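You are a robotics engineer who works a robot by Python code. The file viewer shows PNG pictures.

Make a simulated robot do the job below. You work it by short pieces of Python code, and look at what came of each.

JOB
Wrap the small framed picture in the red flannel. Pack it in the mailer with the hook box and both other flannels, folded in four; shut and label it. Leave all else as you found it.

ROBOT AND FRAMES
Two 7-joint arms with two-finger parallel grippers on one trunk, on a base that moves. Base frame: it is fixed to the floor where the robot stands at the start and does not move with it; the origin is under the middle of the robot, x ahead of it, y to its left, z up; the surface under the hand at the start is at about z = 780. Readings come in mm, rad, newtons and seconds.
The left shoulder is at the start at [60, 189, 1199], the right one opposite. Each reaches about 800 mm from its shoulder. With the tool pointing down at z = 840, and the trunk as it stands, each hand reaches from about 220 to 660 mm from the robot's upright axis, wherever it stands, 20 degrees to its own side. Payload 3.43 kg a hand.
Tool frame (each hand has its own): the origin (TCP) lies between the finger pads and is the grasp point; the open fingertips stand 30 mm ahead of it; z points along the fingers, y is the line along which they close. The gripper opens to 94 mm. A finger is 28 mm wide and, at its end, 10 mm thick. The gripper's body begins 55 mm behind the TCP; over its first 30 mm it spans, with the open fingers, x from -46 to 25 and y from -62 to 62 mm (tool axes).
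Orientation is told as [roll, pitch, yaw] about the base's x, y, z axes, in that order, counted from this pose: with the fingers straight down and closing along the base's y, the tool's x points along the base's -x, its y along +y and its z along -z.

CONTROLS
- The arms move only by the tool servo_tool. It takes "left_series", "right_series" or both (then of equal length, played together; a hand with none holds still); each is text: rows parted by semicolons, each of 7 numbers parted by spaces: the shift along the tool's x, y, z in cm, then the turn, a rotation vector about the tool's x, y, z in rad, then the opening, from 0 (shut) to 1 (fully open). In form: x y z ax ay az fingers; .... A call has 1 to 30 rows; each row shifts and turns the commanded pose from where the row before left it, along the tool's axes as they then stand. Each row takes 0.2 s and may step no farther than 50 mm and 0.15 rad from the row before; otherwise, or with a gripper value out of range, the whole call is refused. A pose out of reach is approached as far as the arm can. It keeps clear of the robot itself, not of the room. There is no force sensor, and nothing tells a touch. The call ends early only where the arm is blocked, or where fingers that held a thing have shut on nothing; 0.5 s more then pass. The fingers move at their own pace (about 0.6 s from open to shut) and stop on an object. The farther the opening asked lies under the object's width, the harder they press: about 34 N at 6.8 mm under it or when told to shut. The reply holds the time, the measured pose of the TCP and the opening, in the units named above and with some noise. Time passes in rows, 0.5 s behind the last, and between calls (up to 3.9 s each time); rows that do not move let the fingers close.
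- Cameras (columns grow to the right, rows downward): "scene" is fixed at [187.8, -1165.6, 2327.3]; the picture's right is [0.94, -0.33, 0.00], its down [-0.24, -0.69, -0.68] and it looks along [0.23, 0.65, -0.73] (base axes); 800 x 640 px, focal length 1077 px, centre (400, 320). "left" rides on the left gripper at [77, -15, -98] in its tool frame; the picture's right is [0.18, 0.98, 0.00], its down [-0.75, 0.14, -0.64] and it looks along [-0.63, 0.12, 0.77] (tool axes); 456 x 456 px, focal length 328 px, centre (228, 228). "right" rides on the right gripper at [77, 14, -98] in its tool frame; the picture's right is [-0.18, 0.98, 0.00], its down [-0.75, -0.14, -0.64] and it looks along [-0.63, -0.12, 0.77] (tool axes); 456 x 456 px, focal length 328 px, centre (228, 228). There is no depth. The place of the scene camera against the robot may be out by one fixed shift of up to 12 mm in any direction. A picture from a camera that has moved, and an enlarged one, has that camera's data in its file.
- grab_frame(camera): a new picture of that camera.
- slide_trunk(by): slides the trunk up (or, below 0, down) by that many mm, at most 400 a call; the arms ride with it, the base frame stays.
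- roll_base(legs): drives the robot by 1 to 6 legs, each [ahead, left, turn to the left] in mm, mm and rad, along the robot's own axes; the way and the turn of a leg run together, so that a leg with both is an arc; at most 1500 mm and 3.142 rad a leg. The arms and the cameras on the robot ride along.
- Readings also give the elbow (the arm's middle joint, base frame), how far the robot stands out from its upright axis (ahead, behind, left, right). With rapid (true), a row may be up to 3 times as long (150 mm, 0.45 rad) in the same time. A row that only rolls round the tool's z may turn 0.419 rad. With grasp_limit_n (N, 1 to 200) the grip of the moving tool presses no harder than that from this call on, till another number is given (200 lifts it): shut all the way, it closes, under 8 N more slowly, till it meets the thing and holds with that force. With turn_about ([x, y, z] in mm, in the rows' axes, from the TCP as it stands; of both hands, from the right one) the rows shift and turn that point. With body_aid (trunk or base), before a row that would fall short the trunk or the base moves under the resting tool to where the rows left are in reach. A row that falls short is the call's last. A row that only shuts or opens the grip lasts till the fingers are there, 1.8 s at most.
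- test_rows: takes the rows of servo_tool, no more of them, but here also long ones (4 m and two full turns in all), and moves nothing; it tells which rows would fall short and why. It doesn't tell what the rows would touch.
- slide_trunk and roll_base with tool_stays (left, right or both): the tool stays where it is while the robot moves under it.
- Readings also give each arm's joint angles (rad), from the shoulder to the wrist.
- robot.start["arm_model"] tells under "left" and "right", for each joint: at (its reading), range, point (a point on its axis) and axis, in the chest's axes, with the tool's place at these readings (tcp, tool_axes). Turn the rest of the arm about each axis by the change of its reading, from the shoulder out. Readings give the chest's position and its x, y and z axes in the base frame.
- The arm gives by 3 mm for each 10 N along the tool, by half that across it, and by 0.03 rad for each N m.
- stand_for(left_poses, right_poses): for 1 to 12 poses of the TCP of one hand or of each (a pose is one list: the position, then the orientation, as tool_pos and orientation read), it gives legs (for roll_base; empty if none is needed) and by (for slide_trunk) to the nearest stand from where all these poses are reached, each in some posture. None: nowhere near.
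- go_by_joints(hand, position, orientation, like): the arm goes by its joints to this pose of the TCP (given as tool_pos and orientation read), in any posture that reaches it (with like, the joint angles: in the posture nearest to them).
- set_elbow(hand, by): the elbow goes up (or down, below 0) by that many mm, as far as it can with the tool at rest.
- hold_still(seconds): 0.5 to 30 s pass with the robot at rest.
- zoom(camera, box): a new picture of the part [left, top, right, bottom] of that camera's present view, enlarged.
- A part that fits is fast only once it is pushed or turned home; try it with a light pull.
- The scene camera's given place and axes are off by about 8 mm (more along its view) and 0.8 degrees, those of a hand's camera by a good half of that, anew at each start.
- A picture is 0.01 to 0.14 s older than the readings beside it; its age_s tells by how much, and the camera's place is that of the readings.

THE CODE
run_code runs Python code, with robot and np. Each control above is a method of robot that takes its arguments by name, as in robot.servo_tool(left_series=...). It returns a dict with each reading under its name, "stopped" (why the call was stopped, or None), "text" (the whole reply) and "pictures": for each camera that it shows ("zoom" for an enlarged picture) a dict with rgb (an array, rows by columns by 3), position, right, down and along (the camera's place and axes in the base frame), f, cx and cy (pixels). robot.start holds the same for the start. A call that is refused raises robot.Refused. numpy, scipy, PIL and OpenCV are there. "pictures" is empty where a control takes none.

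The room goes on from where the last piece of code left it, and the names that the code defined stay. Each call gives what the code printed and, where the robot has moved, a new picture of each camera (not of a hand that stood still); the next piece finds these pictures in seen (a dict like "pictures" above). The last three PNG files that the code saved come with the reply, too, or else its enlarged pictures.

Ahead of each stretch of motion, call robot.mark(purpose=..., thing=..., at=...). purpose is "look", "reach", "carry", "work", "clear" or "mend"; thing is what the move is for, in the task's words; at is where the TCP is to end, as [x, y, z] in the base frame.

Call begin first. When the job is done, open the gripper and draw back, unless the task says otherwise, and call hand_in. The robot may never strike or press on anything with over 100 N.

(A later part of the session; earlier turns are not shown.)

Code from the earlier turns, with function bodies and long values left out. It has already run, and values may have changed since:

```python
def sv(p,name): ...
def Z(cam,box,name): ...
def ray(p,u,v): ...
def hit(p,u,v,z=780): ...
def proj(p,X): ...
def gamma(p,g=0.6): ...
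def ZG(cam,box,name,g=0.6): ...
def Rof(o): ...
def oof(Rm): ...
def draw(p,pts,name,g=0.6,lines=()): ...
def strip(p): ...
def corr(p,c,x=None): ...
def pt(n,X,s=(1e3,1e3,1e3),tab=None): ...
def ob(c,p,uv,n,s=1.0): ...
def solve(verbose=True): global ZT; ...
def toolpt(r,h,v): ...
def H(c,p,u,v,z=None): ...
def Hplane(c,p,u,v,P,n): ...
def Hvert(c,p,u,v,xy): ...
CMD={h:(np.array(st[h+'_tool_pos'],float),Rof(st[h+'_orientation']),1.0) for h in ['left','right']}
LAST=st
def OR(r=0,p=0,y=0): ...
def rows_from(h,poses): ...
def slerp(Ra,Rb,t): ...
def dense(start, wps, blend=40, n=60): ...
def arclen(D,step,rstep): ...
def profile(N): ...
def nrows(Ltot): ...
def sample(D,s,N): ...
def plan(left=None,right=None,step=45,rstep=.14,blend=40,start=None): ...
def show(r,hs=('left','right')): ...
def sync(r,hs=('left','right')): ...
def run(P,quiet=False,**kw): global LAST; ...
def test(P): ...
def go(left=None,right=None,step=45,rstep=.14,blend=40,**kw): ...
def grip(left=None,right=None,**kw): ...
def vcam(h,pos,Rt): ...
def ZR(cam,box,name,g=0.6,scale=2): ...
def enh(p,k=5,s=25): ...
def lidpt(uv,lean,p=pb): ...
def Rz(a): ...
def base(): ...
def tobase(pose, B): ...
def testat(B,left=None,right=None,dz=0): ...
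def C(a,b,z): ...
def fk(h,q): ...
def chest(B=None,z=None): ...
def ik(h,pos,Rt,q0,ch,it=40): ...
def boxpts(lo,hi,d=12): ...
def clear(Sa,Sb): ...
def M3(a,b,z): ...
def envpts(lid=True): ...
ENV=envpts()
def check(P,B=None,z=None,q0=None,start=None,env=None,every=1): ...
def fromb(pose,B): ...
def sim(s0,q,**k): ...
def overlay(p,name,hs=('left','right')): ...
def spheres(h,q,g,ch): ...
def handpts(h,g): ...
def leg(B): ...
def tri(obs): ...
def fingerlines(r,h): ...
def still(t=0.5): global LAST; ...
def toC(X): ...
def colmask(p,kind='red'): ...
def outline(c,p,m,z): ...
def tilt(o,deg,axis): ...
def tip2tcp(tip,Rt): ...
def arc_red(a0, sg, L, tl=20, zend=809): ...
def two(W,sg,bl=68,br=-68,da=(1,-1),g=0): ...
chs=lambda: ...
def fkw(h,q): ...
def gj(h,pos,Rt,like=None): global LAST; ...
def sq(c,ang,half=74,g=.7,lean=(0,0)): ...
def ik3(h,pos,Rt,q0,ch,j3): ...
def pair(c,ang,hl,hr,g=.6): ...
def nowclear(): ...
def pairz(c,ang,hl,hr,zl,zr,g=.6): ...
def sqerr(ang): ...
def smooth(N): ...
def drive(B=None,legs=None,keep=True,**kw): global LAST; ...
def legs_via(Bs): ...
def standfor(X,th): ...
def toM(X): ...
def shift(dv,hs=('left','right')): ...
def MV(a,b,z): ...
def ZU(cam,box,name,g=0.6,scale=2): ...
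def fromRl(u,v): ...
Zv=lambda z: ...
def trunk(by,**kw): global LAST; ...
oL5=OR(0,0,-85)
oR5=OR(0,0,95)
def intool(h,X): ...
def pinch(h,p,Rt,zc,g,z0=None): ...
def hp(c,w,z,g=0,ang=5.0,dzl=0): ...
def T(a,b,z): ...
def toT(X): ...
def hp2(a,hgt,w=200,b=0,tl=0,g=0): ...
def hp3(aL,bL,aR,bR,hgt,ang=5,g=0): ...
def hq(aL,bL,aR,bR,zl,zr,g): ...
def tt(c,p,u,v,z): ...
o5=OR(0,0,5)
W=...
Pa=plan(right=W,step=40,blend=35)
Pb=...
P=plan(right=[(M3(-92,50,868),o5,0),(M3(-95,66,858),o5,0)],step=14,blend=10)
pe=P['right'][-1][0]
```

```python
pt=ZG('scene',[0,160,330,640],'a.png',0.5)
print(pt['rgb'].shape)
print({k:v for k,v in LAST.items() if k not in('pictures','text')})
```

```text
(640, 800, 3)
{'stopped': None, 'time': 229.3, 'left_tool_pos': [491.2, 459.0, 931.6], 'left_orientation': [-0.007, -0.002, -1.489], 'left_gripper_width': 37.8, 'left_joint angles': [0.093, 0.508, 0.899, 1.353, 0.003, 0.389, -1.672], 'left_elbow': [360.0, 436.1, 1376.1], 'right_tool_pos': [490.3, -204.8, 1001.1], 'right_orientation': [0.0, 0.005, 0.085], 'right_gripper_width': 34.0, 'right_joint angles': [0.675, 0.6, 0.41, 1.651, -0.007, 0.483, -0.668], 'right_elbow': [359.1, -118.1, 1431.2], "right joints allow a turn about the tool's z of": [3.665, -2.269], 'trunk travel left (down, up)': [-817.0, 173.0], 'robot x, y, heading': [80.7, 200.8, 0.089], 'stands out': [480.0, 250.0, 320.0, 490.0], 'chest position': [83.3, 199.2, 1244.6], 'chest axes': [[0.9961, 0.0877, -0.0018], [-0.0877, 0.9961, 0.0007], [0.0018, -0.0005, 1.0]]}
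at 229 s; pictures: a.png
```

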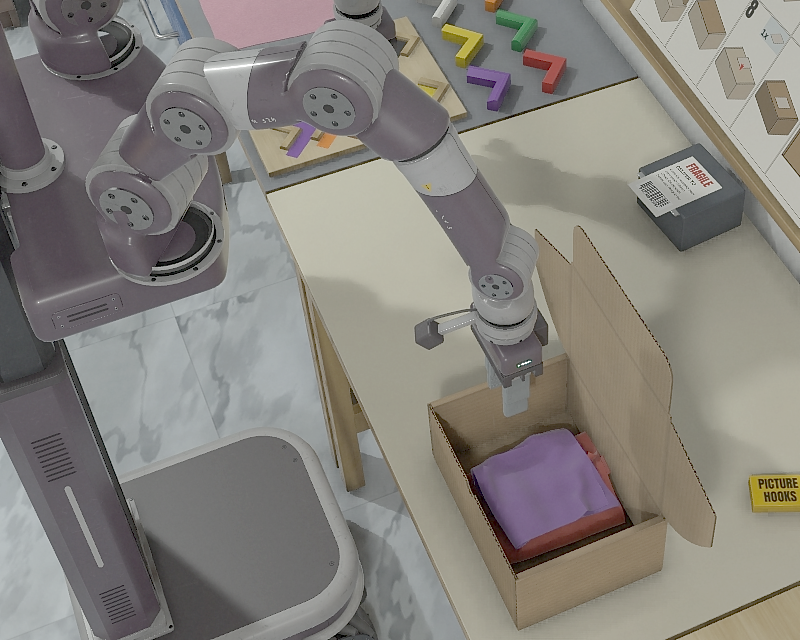

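```python
B=base(); Rb=Rz(B[2]); ob=np.array([B[0],B[1],0])
def loc(X): return Rb.T@(np.array(X)-ob)
P_,A_,t_,Rm_=fk('right',np.array(LAST['right_joint angles'])); print('joint pts chest',np.round(P_))
for yl in (-189,):
    print('ring',loc(Hplane('scene',pt,168,240,ob+Rb@[0,yl,0],Rb[:,1])))
for yl in (-240,-260,-280):
    print(yl,[loc(Hplane('scene',pt,u,v,ob+Rb@[0,yl,0],Rb[:,1])).round() for u,v in ((226,275),(50,342),(226,245))])
ph=ZG('scene',[545,495,625,560],'a.png',0.7)
```

```text
joint pts chest [[  59. -188.  -99.]
 [  58. -188.    1.]
 [ 128. -244.  132.]
 [ 248. -340.  187.]
 [ 303. -384.  126.]
 [ 370. -437.  -37.]
 [ 369. -437. -107.]]
ring [  62.1 -189.  1138.7]
-240 [array([ 110., -240., 1108.]), array([ -93., -240., 1093.]), array([ 118., -240., 1155.])]
-260 [array([ 108., -260., 1130.]), array([ -92., -260., 1115.]), array([ 116., -260., 1176.])]
-280 [array([ 106., -280., 1152.]), array([ -90., -280., 1137.]), array([ 113., -280., 1197.])]
at 229 s; pictures: a.png
```

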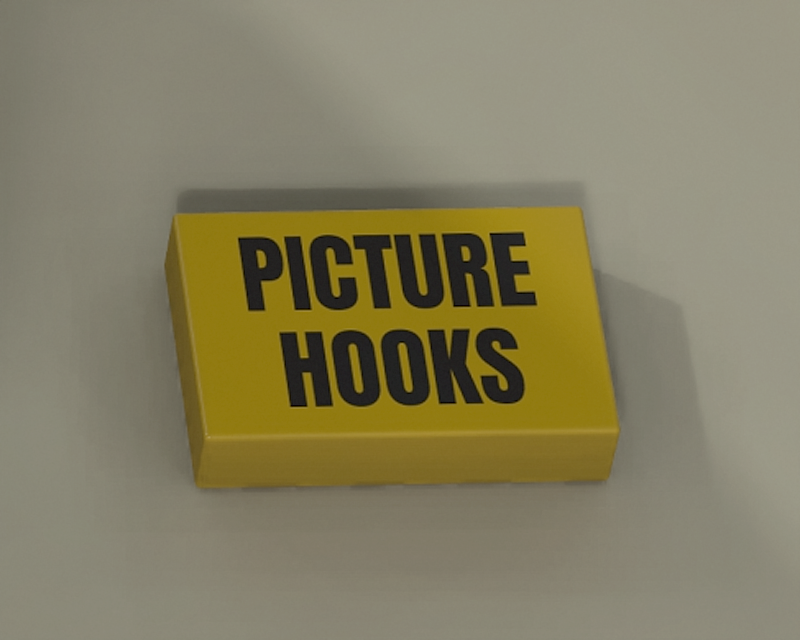

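```python
def Lc(x,y,z,B=None):
    B=base() if B is None else B
    return np.array([B[0],B[1],0])+Rz(B[2])@[x,y,z]
P=plan(left=[(Lc(368,-25,1030),oL5,.5)],right=[(Lc(368,-285,1030),oR5,.5)],step=45,rstep=.15)
q=check(P); test(P); print(q)
# clearance along the drive
B0=base(); B1=np.array([115,-857,B0[2]])
for t in np.linspace(0,1,14):
    Bt=B0+(B1-B0)*t; ch=chest(Bt)
    print(round(t,2),[round(clear(spheres(h,q[h],.5,ch),ENV)[0]) for h in q],end='; ')
```

```text
12 rows {'arms': (159, 11, 'wrist', 'wrist'), 'envleft': (216, 11, 'body', 'lid'), 'lowleft': (990, 0, 'body'), 'envright': (61, 2, 'body', 'lid'), 'lowright': (1057, 0, 'body')}
12 rows: every row is in reach
{'left': array([-0.6,  0.3,  0.8,  1.5,  0. ,  0.6, -1. ]), 'right': array([ 0.3,  0.4,  0.5,  1.9, -0. ,  0.4, -1.9])}
0.0 [216, 70]; 0.08 [151, 74]; 0.15 [97, 78]; 0.23 [84, 83]; 0.31 [88, 87]; 0.38 [92, 92]; 0.46 [97, 103]; 0.54 [101, 151]; 0.62 [106, 216]; 0.69 [114, 287]; 0.77 [150, 362]; 0.85 [209, 439]; 0.92 [259, 518]; 1.0 [322, 597];
at 229 s; pictures: scene
```

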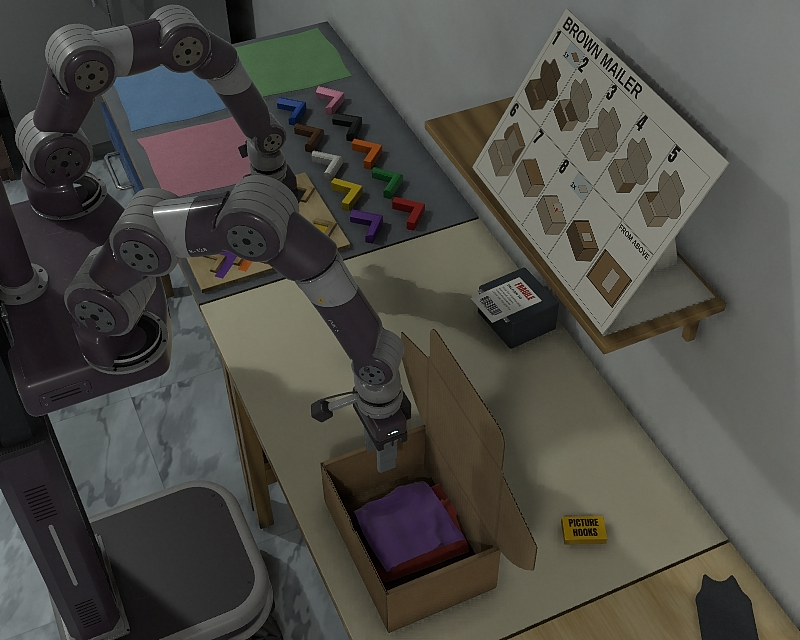

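```python
robot.mark(purpose='reach',thing='grey flannel',at=[505,-1108,1030])
r=run(P,quiet=True)
r=drive(B=(115,-857,0.087))
pl=ZU('left',[0,0,456,456],'b.png',0.6)
pr=ZU('right',[0,0,456,456],'c.png',0.6)
```

```text
left [ 489.3 -844.4 1031.7] [ -0.5   0.  -84.6] w 46.8 err [-0.7  6.8  1.7] j [-0.6, 0.26, 0.8, 1.51, 0.01, 0.58, -0.98]
right [  515.3 -1104.8  1031.3] [ 0.   0.  95.3] w 46.9 err [-1.2  5.   1.3] j [0.3, 0.33, 0.49, 1.95, 0.0, 0.36, -1.86]
t 238.7 stopped None base [121.4, -863.8, 0.102] chest z 1244.6
at 239 s; pictures: scene, right, left, b.png, c.png
```

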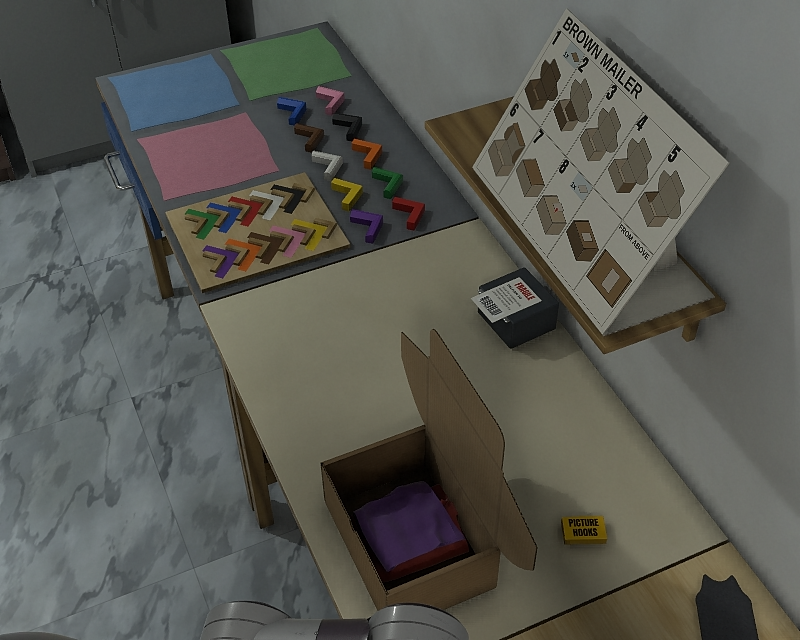

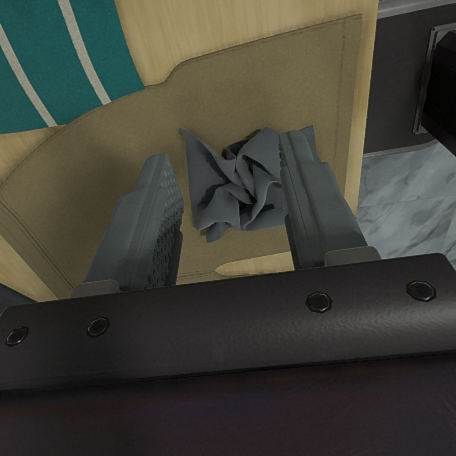

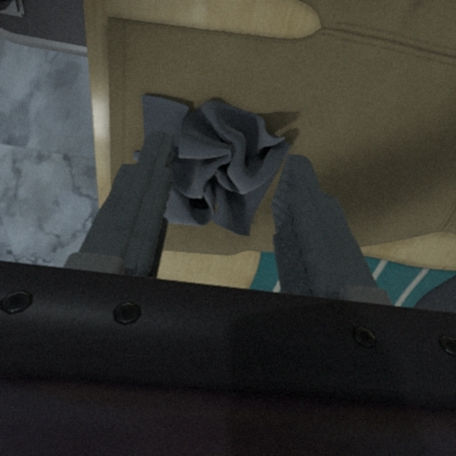

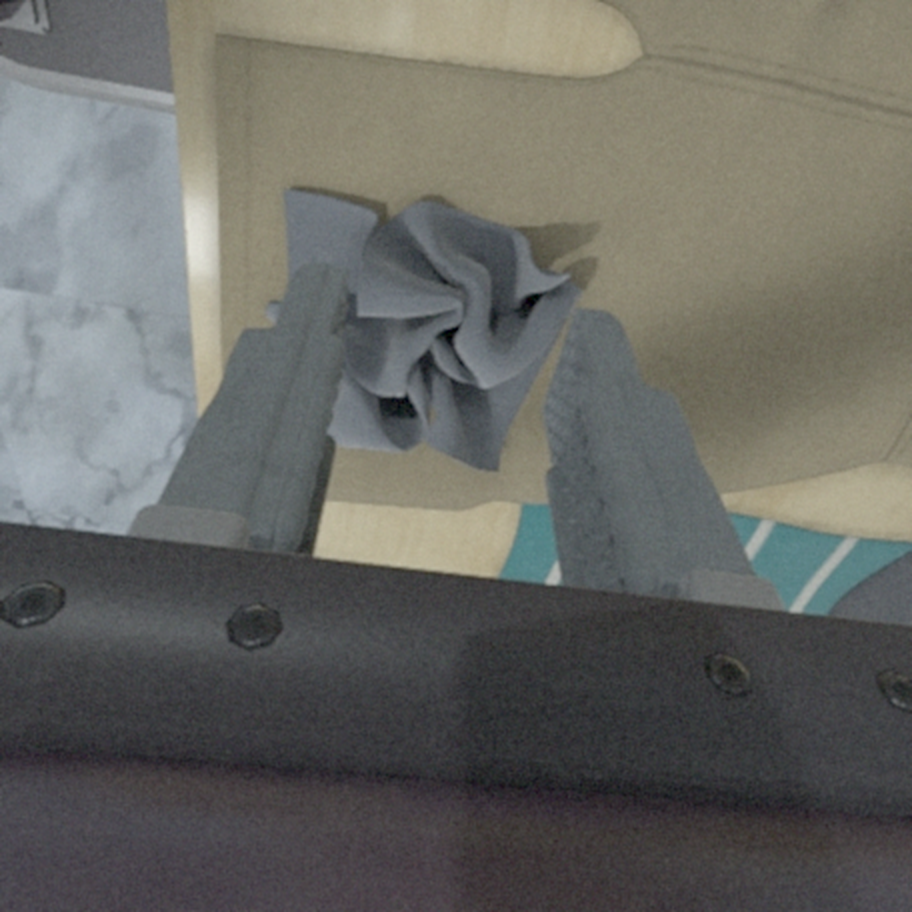

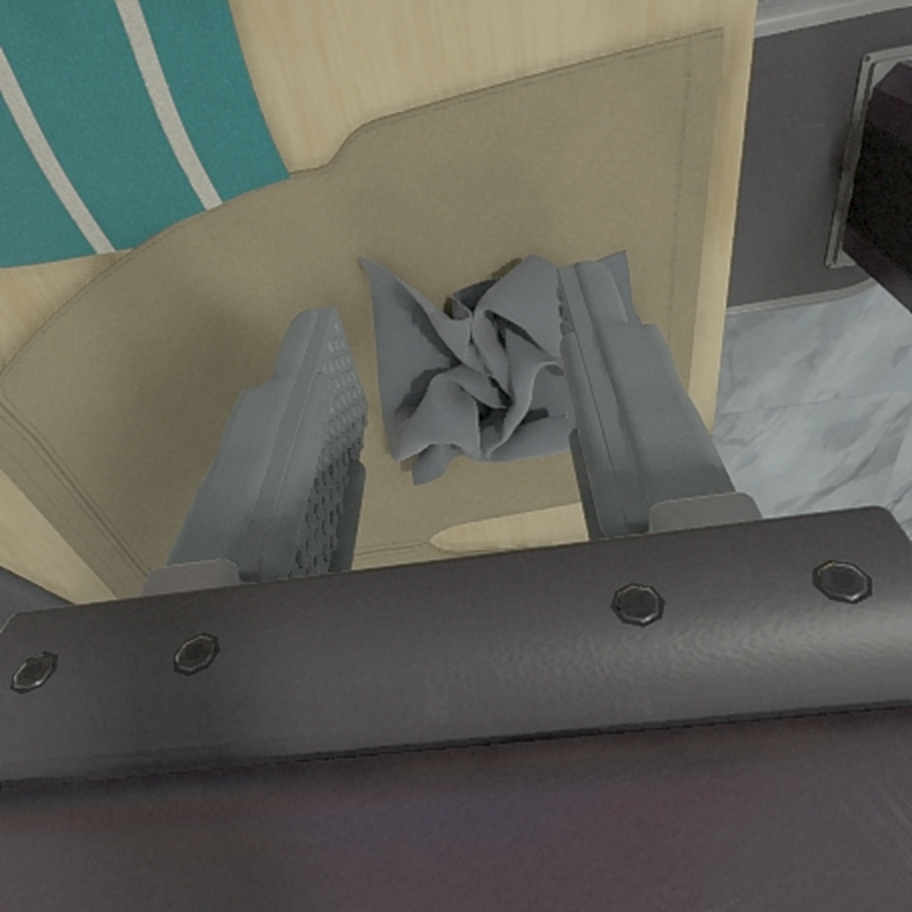

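```python
pl=ZU('left',[120,75,320,275],'b.png',0.5)
pr=ZU('right',[150,90,330,270],'c.png',0.6)
```

```text
at 239 s; pictures: b.png, c.png
```

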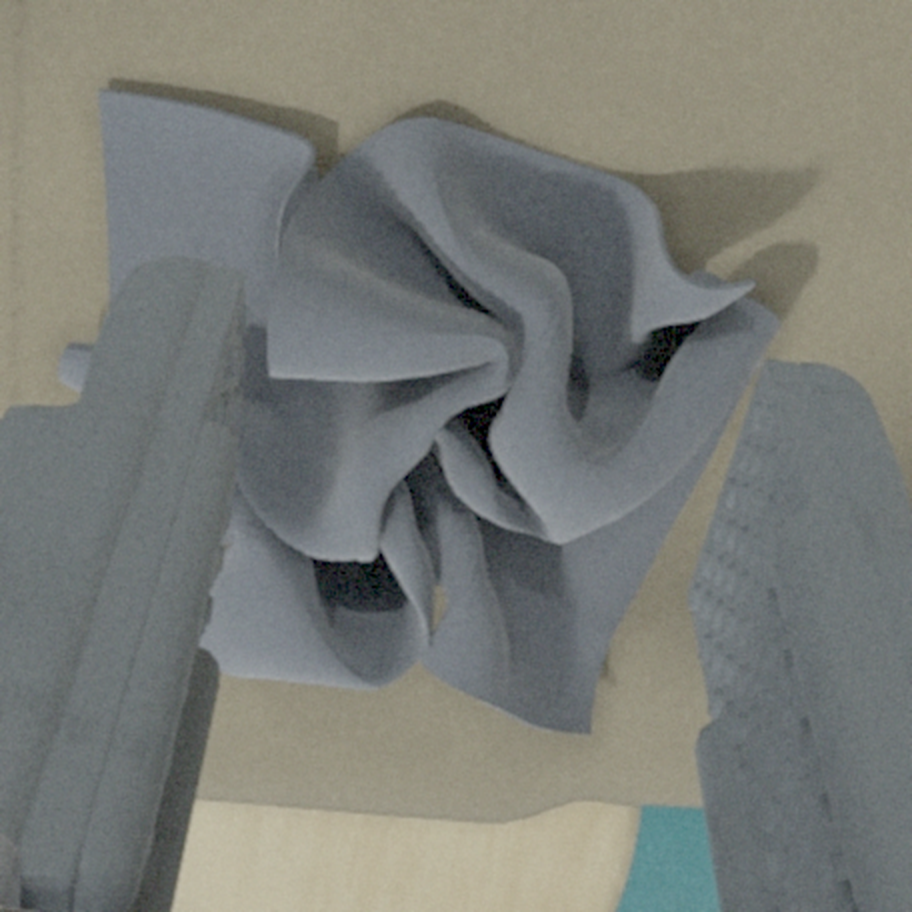

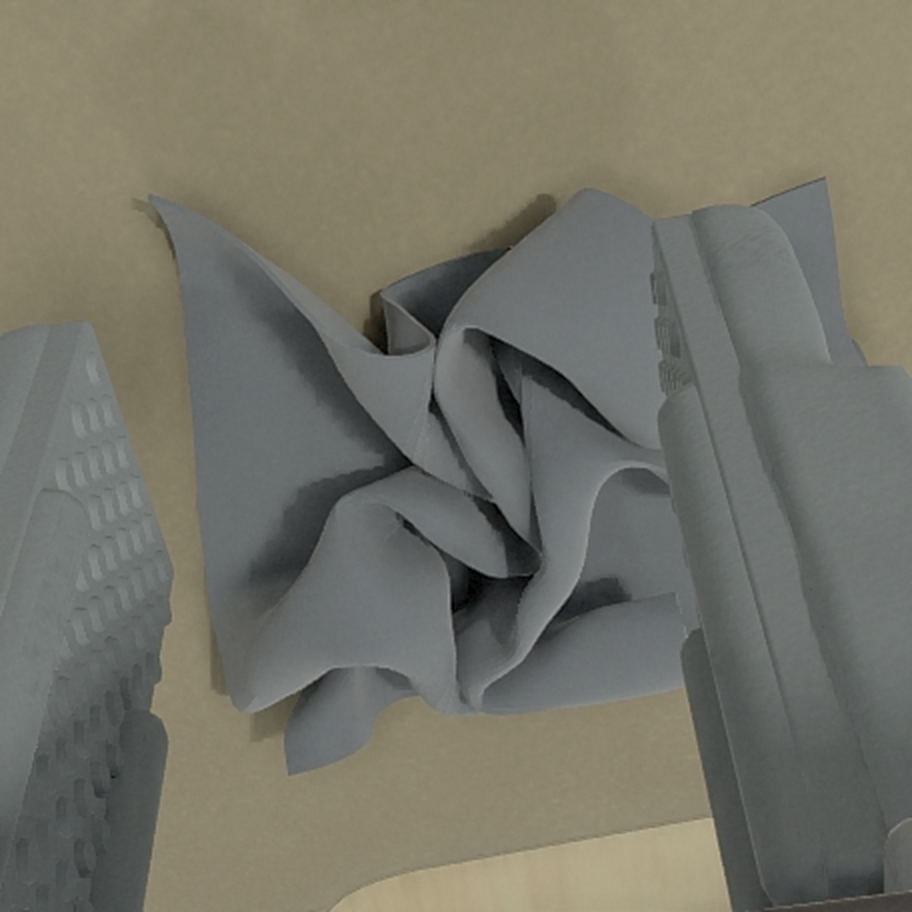

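```python
def t2(l,r,n=''):
    X,e=tri([('left',pl,l),('right',pr,r)]); print(n,X.round(1),e); return X
FRc=t2((590,732),(150,196),'far right')
FLc=t2((755,285),(288,773),'far left')
t2((778,325),(243,712),'far edge bend')
t2((640,335),(345,668),'FL edge in')
t2((632,188),(455,712),'left edge')
t2((425,655),(385,352),'right edge notch')
t2((562,542),(362,497),'ridge top')
t2((372,558),(463,327),'ridge2')
print('NL',H('left',pl,102,92,786),'NR',H('right',pr,825,178,786))
print('FR flat',H('left',pl,590,732,786),H('right',pr,150,196,786))
print('shorts notch',tri([('left',pl,(505,820)),('right',ZU('right',[0,0,456,456],'x.png'),(325,165))]))
```

```text
far right [  573.4 -1042.6   799. ] [1.6, 1.6]
far left [ 563.  -893.5  814.9] [0.8, 0.8]
far edge bend [ 574.4 -905.5  804. ] [1.6, 1.6]
FL edge in [ 545.5 -917.3  803.1] [0.5, 0.5]
left edge [ 526.6 -888.8  792.2] [8.0, 8.0]
right edge notch [  522.1 -1013.4   818.2] [3.6, 3.6]
ridge top [ 539.3 -972.8  812.1] [4.6, 4.6]
ridge2 [  504.7 -1004.2   792.7] [4.5, 4.5]
NL [ 414.2 -902.4  786. ] NR [  429.9 -1028.2   786. ]
FR flat [  579.2 -1053.4   786. ] [  574.3 -1037.5   786. ]
shorts notch (array([  571.4, -1089.7,   794.9]), [8.8, 8.8])
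at 239 s; pictures: x.png
```

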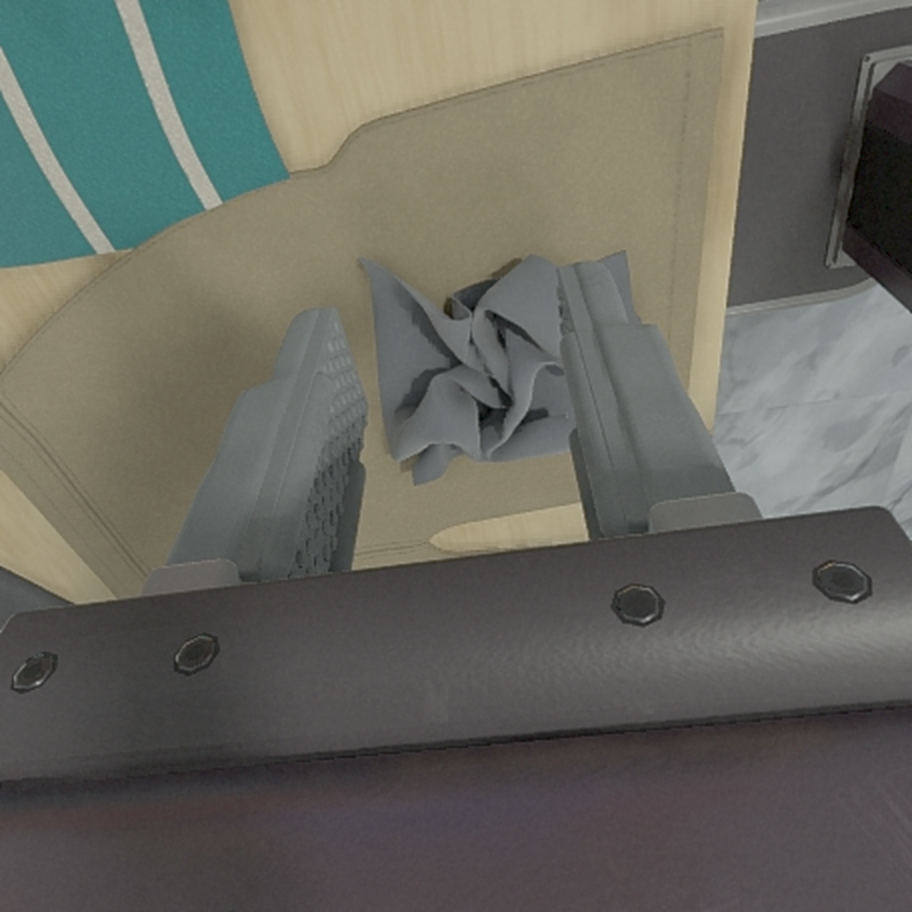

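```python
sync(LAST,['left','right'])
robot.mark(purpose='reach',thing='grey flannel (far left corner)',at=[556,-897,840])
P=plan(left=[(np.array([552,-888,900.]),OR(0,0,-115),.36)],right=[(np.array([548,-1080,925.]),OR(0,0,55),.42)],step=40)
check(P); test(P)
```

```text
7 rows {'arms': (91, 6, 'body', 'body'), 'envleft': (302, 2, 'cam', 'lid'), 'lowleft': (955, 6, 'body'), 'envright': (561, 6, 'body', 'lid'), 'lowright': (980, 6, 'body')}
7 rows: every row is in reach
at 239 s; pictures: scene
```

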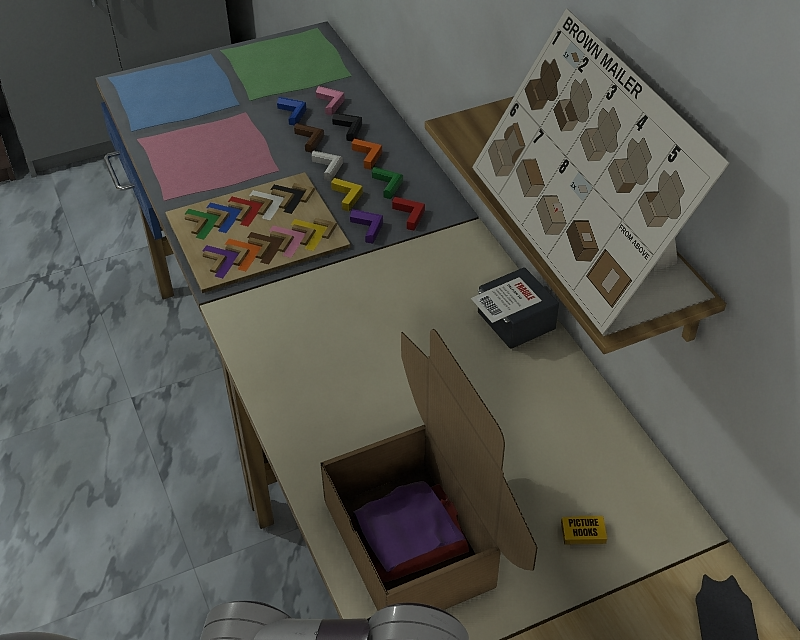

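```python
pl0,pr0=pl,pr
r=run(P)
pl=ZU('left',[110,50,350,290],'b.png',0.45)
pr=ZU('right',[100,50,340,290],'c.png',0.55)
```

```text
left [ 551.9 -889.4  900.3] [   0.2   -0.2 -115. ] w 33.9 err [-0.1 -1.4  0.3] j [-0.62, 0.84, 0.7, 1.06, 0.0, 0.53, -1.49]
right [  547.6 -1080.1   924.9] [ 0.1  0.2 55.1] w 40.9 err [-0.4 -0.1 -0.1] j [0.2, 0.67, 0.56, 1.7, -0.01, 0.21, -1.06]
t 241.1 stopped None base [121.4, -863.7, 0.102] chest z 1244.9
at 241 s; pictures: scene, right, left, b.png, c.png
```

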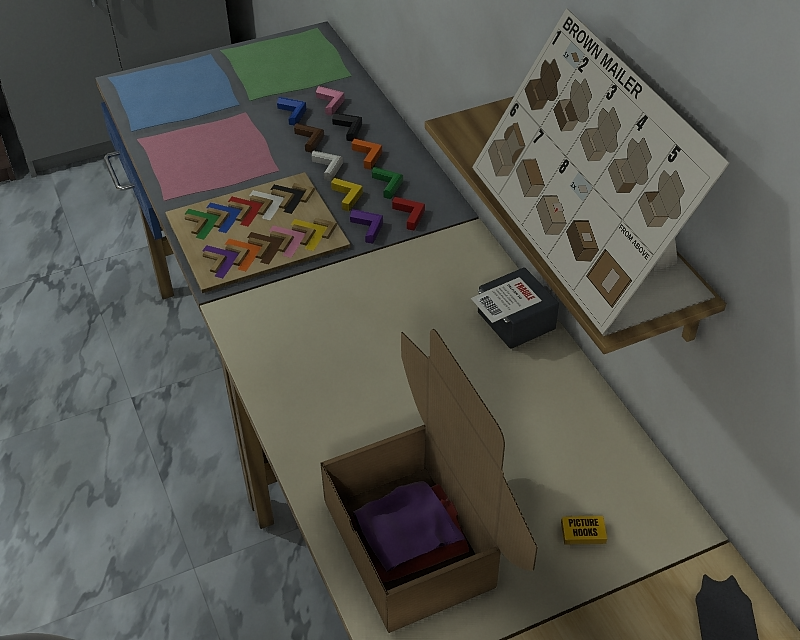

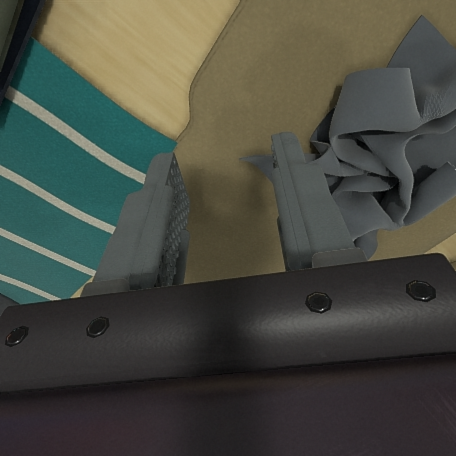

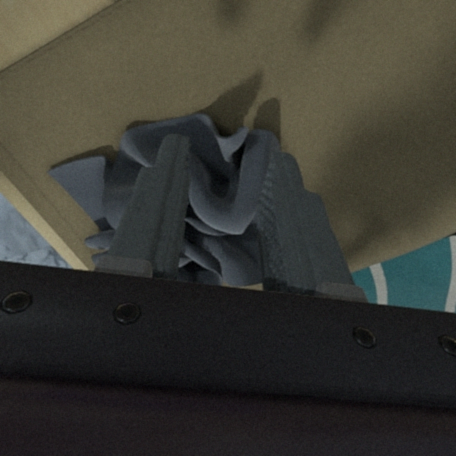

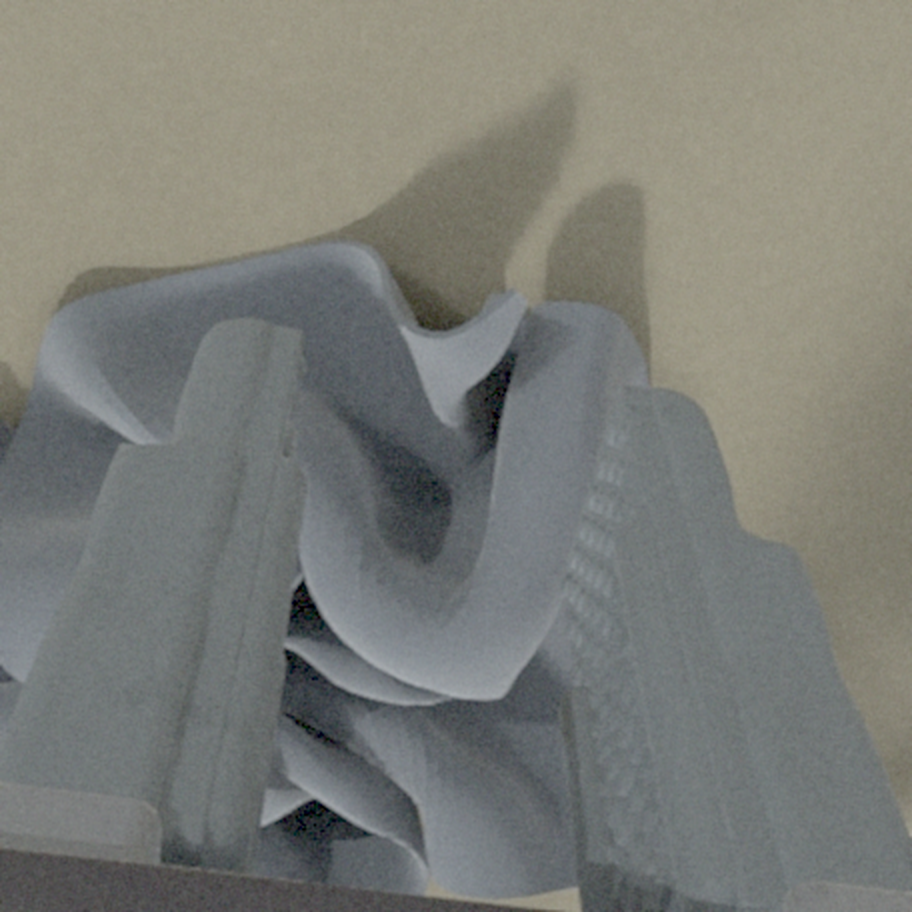

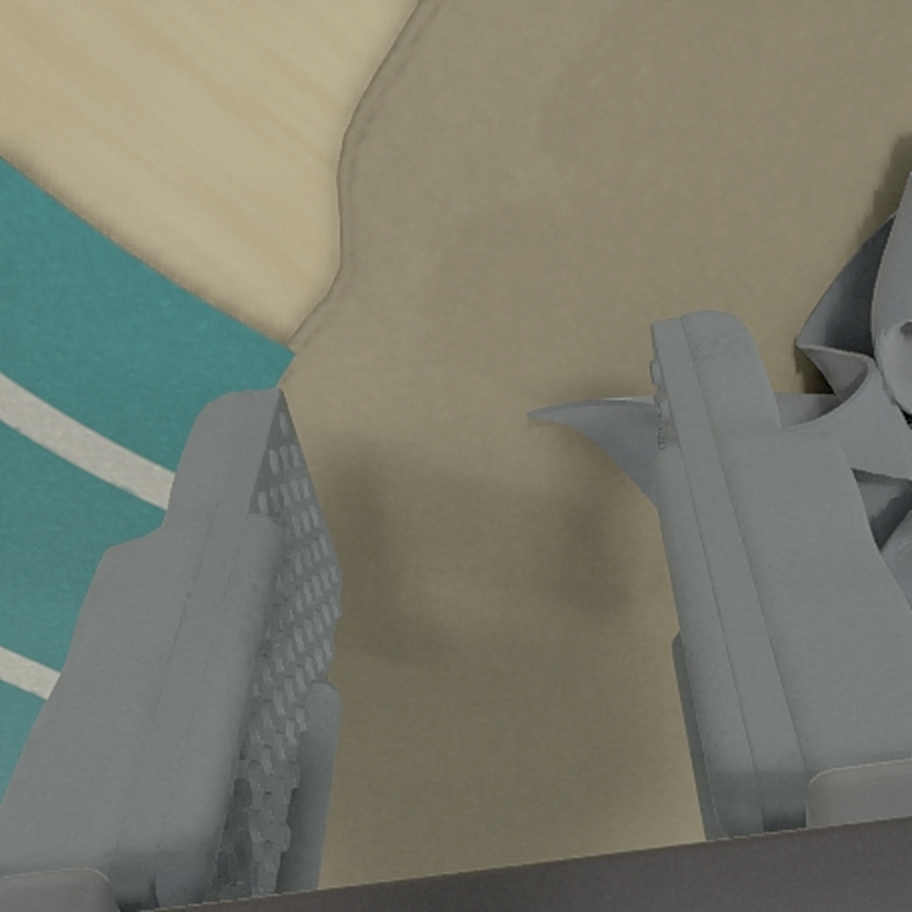

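```python
def t3(n,*o):
    X,e=tri(list(o)); print(n,X.round(1),e); return X
t3('tip',('left',pl0,(755,285)),('left',pl,(519,297)),('right',pr0,(288,773)))
t3('tip LL',('left',pl0,(755,285)),('left',pl,(519,297)))
t3('left ridge',('left',pl0,(632,188)),('left',pl,(372,252)))
t3('left valley',('left',pl0,(690,280)),('left',pl,(435,335)))
t3('far valley',('left',pl0,(640,335)),('left',pl,(452,425)))
t3('loop end',('left',pl0,(778,325)),('left',pl,(622,322)),('right',pr0,(243,712)))
t3('ridge top',('left',pl0,(562,542)),('left',pl,(503,698)))
print('shadow tip',H('left',pl0,818,170,786),H('left',pl,577,75,786))
t3('shadow tip',('left',pl0,(818,170)),('left',pl,(577,75)))
t3('FR tip',('left',pl0,(590,732)),('right',pr0,(150,196)),('right',pr,(527,415)))
t3('FR tip RR',('right',pr0,(150,196)),('right',pr,(527,415)))
t3('notch',('right',pr0,(385,352)),('right',pr,(790,428)))
t3('notch2',('right',pr0,(382,291)),('right',pr,(800,345)))
```

```text
tip [ 563.1 -894.   815.4] [1.0, 0.8, 1.0]
tip LL [ 563.4 -893.4  817. ] [0.7, 0.7]
left ridge [ 537.7 -895.1  776.6] [1.4, 1.4]
left valley [ 549.4 -896.6  815.9] [0.6, 0.6]
far valley [ 546.3 -918.4  803.4] [1.2, 1.2]
loop end [ 575.7 -906.4  804.5] [1.1, 3.0, 3.0]
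ridge top [ 543.  -969.8  818.4] [1.0, 1.0]
shadow tip [ 575.7 -874.5  786. ] [ 578.8 -874.   786. ]
shadow tip [ 579.2 -877.5  774.7] [0.4, 0.4]
FR tip [  573.3 -1042.5   799. ] [1.7, 1.5, 0.2]
FR tip RR [  570.4 -1045.8   806.7] [0.2, 0.2]
notch [  523.1 -1044.5   874.2] [1.5, 1.5]
notch2 [  525.8 -1017.7   801.4] [0.6, 0.6]
at 241 s; pictures: none, as the robot has not moved
```

```python
oFL=OR(0,0,-65)
P=plan(left=[(np.array([551.4,-896.5,862.]),oFL,.39),(np.array([551.4,-896.5,830.]),oFL,.39)],step=25,rstep=.2,blend=8)
check(P); r=run(P)
pl=ZU('left',[110,50,350,290],'b.png',0.45)
pr2=ZU('right',[0,0,456,456],'c.png',0.55)
```

```text
7 rows {'arms': (82, 5, 'wrist', 'body'), 'envleft': (317, 0, 'cam', 'lid'), 'lowleft': (885, 6, 'body')}
Traceback (most recent call last):
  File "code132", line 3, in <module>
    check(P); r=run(P)
                ~~~^^^
  File "code11", line 63, in run
    r=robot.servo_tool(**{h+'_series':rows_from(h,P[h][i:i+sz]) for h in P},**kw); LAST=r
Refused: row 2 steps farther than a row can; nothing moved
at 241 s; pictures: scene
```

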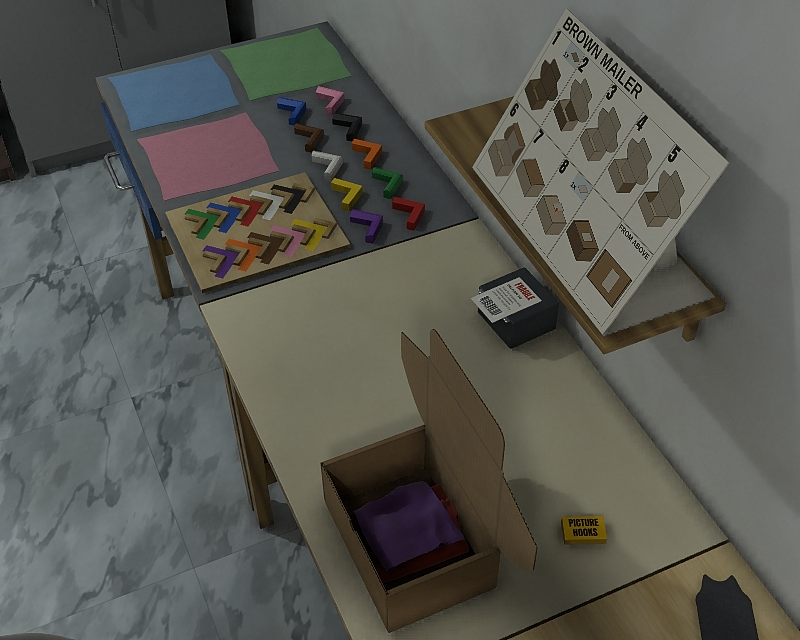

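```python
P=plan(left=[(np.array([551.4,-896.5,862.]),oFL,.39),(np.array([551.4,-896.5,830.]),oFL,.39)],step=25,rstep=.14,blend=8)
check(P); r=run(P)
pl=ZU('left',[110,50,350,290],'b.png',0.45)
pr2=ZU('right',[0,0,456,456],'c.png',0.55)
```

```text
9 rows {'arms': (82, 7, 'wrist', 'body'), 'envleft': (317, 0, 'cam', 'lid'), 'lowleft': (885, 8, 'body')}
left [ 551.9 -898.2  829.9] [  0.1  -0.1 -65.1] w 36.9 err [ 0.5 -1.7 -0.1] j [-0.64, 1.09, 0.65, 0.9, 0.0, 0.5, -0.6]
t 243.3 stopped None base [121.4, -863.7, 0.102] chest z 1244.9
at 243 s; pictures: scene, left, b.png, c.png
```

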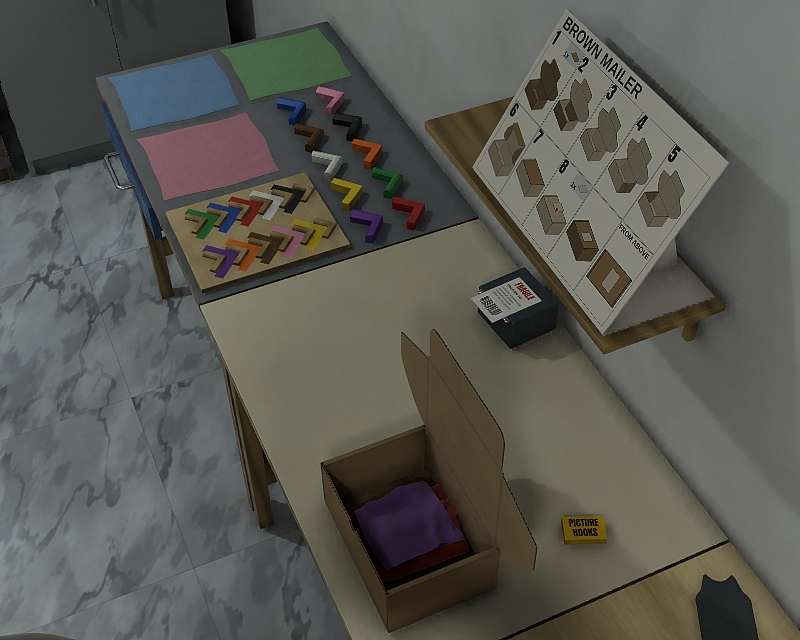

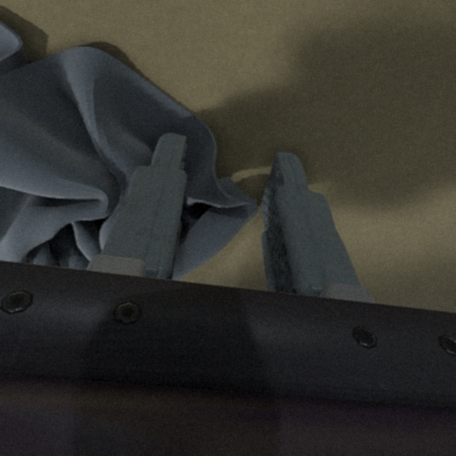

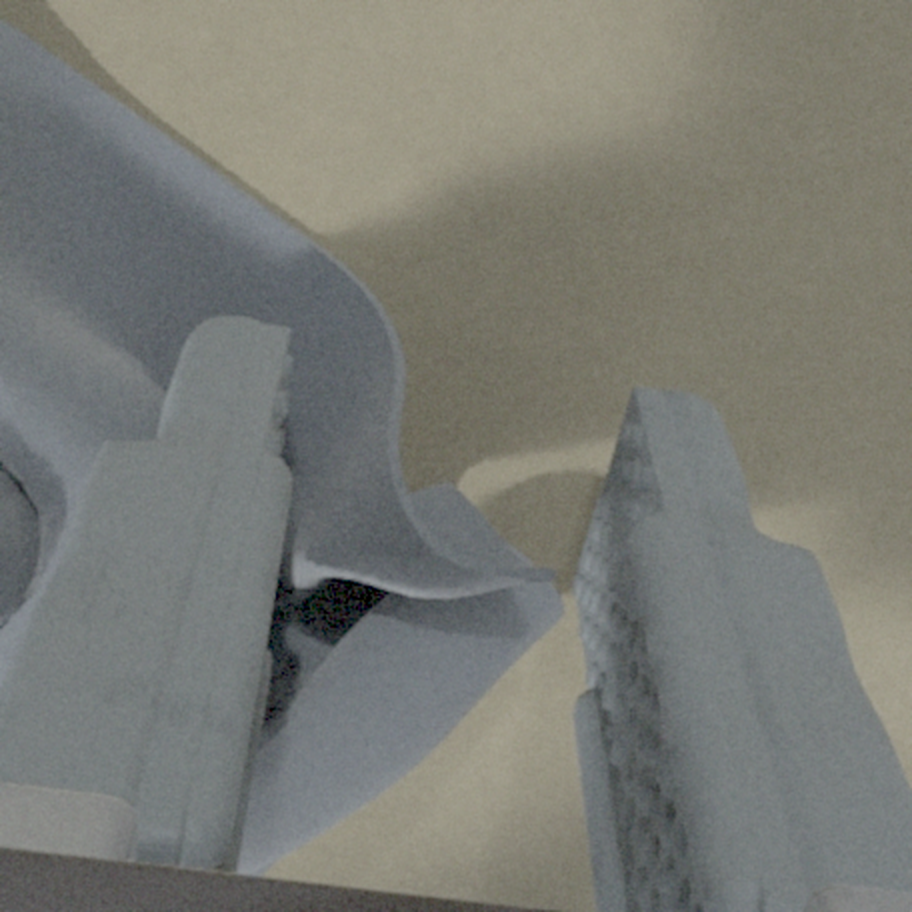

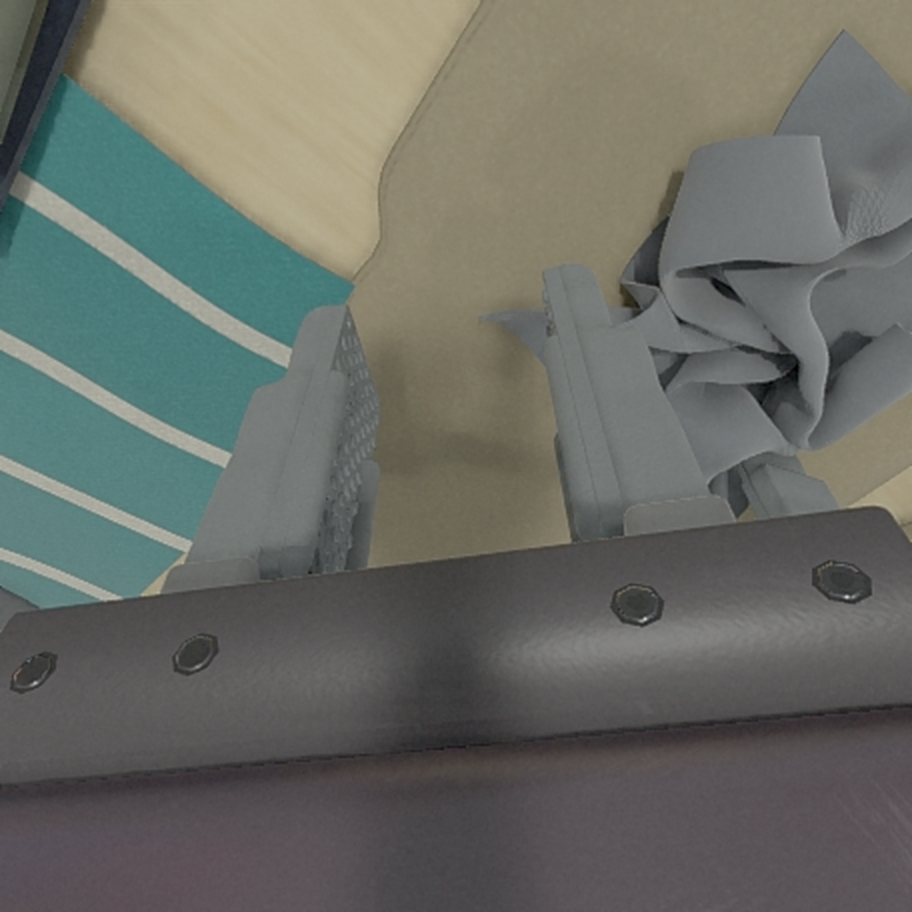

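```python
r=grip(left=0,quiet=True); print(r['left_gripper_width'])
robot.mark(purpose='reach',thing='grey flannel (far right corner)',at=[556,-1035,822])
oFR=OR(0,0,-30)
P=plan(left=[(np.array([553,-880,848.]),OR(0,0,-70),0),(np.array([557,-855,852.]),oL5,0)],right=[(np.array([556,-1060,895.]),OR(0,0,10),.36),(np.array([556,-1037,868.]),oFR,.36)],step=40,blend=15)
check(P)
if r['left_gripper_width']>1.7:
    r=run(P)
    pl=ZU('left',[0,0,456,456],'b.png',0.45)
    pr2=ZU('right',[100,50,340,290],'c.png',0.55)
```

```text
2.7
12 rows {'arms': (75, 11, 'body', 'cam'), 'envleft': (289, 11, 'cam', 'lid'), 'lowleft': (889, 0, 'body'), 'envright': (503, 11, 'cam', 'lid'), 'lowright': (923, 11, 'body')}
left [ 557.1 -856.4  852.6] [  0.1  -0.1 -84.8] w 2.7 err [ 0.1 -1.4  0.6] j [-0.55, 0.96, 0.71, 1.01, 0.0, 0.46, -1.03]
right [  556.  -1036.8   868.3] [ -0.1  -0.1 -30.1] w 34.9 err [0.  0.2 0.3] j [0.08, 0.85, 0.59, 1.56, -0.02, 0.14, 0.56]
t 246.8 stopped None base [121.4, -863.7, 0.102] chest z 1244.9
at 247 s; pictures: scene, right, left, b.png, c.png
```

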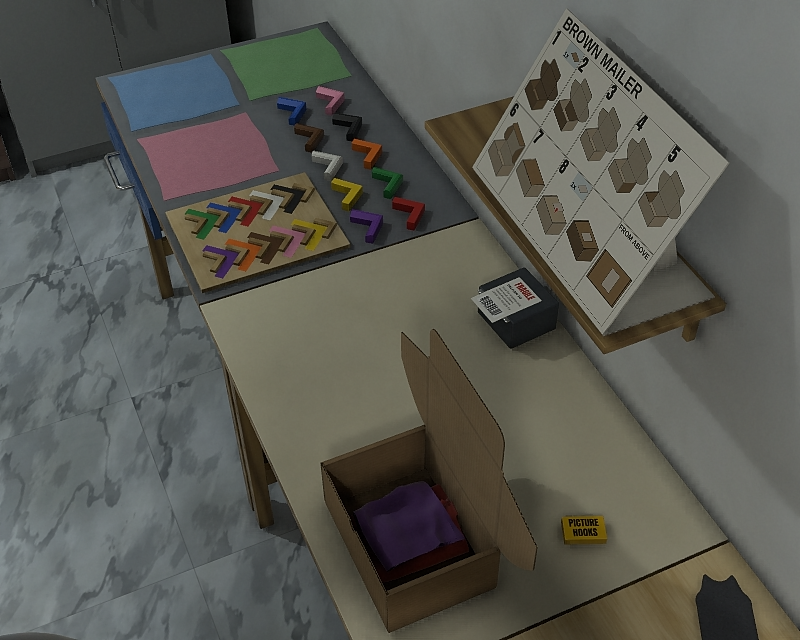

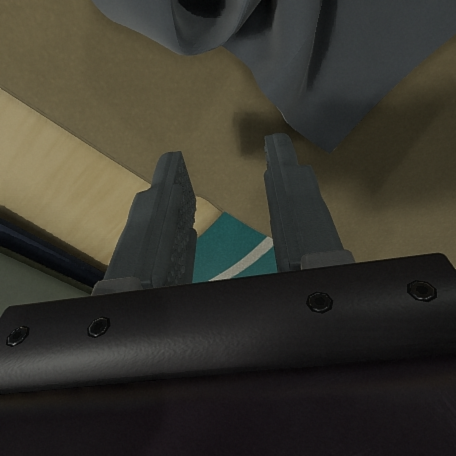

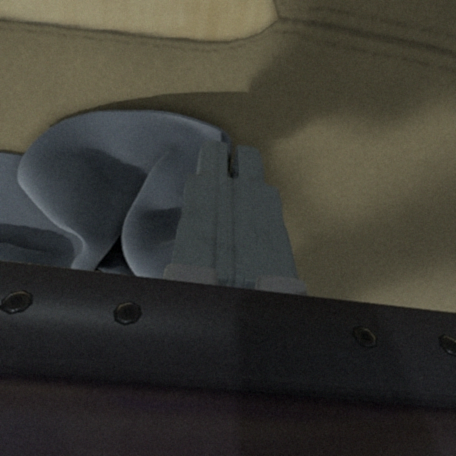

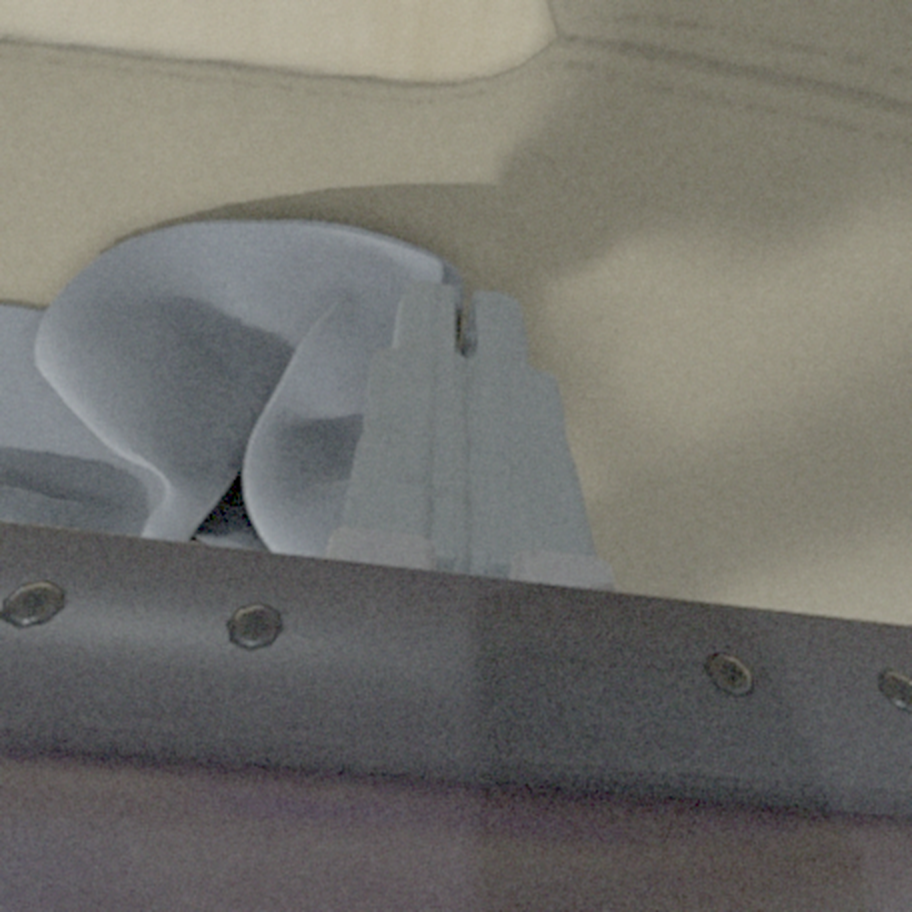

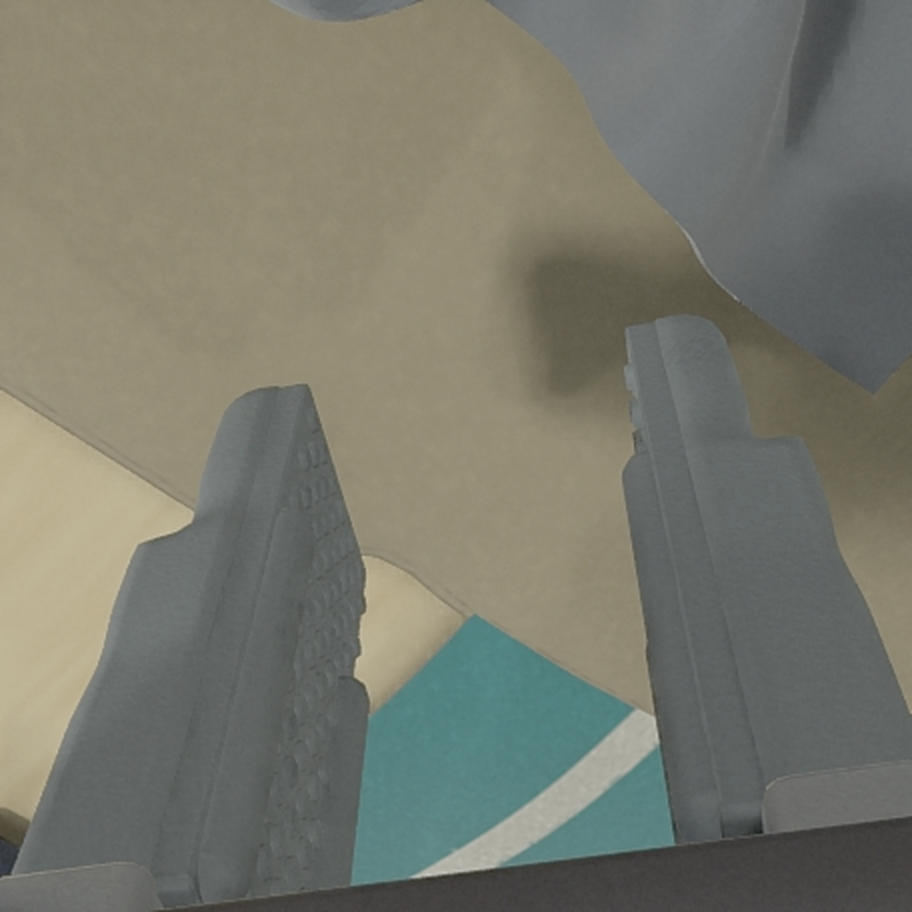

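```python
pr3=ZU('right',[200,0,420,220],'c.png',0.5)
pr4=ZU('right',[0,0,456,456],'b.png',0.55)
for z in (786,792,800,808): print(z,H('right',pr2,873,393,z).round(1),H('right',pr2,738,298,z).round(1),H('right',pr2,685,230,z).round(1),H('right',pr2,570,70,z).round(1))
```

```text
786 [  609.  -1000.8   786. ] [  581.7 -1008.4   786. ] [  568.  -1008.5   786. ] [  540.1 -1007.9   786. ]
792 [  605.3 -1000.3   792. ] [  578.9 -1007.7   792. ] [  565.7 -1007.8   792. ] [  538.7 -1007.2   792. ]
800 [ 600.4 -999.7  800. ] [  575.2 -1006.7   800. ] [  562.6 -1006.8   800. ] [  536.8 -1006.2   800. ]
808 [ 595.4 -999.   808. ] [  571.5 -1005.7   808. ] [  559.4 -1005.8   808. ] [  535.  -1005.3   808. ]
at 247 s; pictures: c.png, b.png
```

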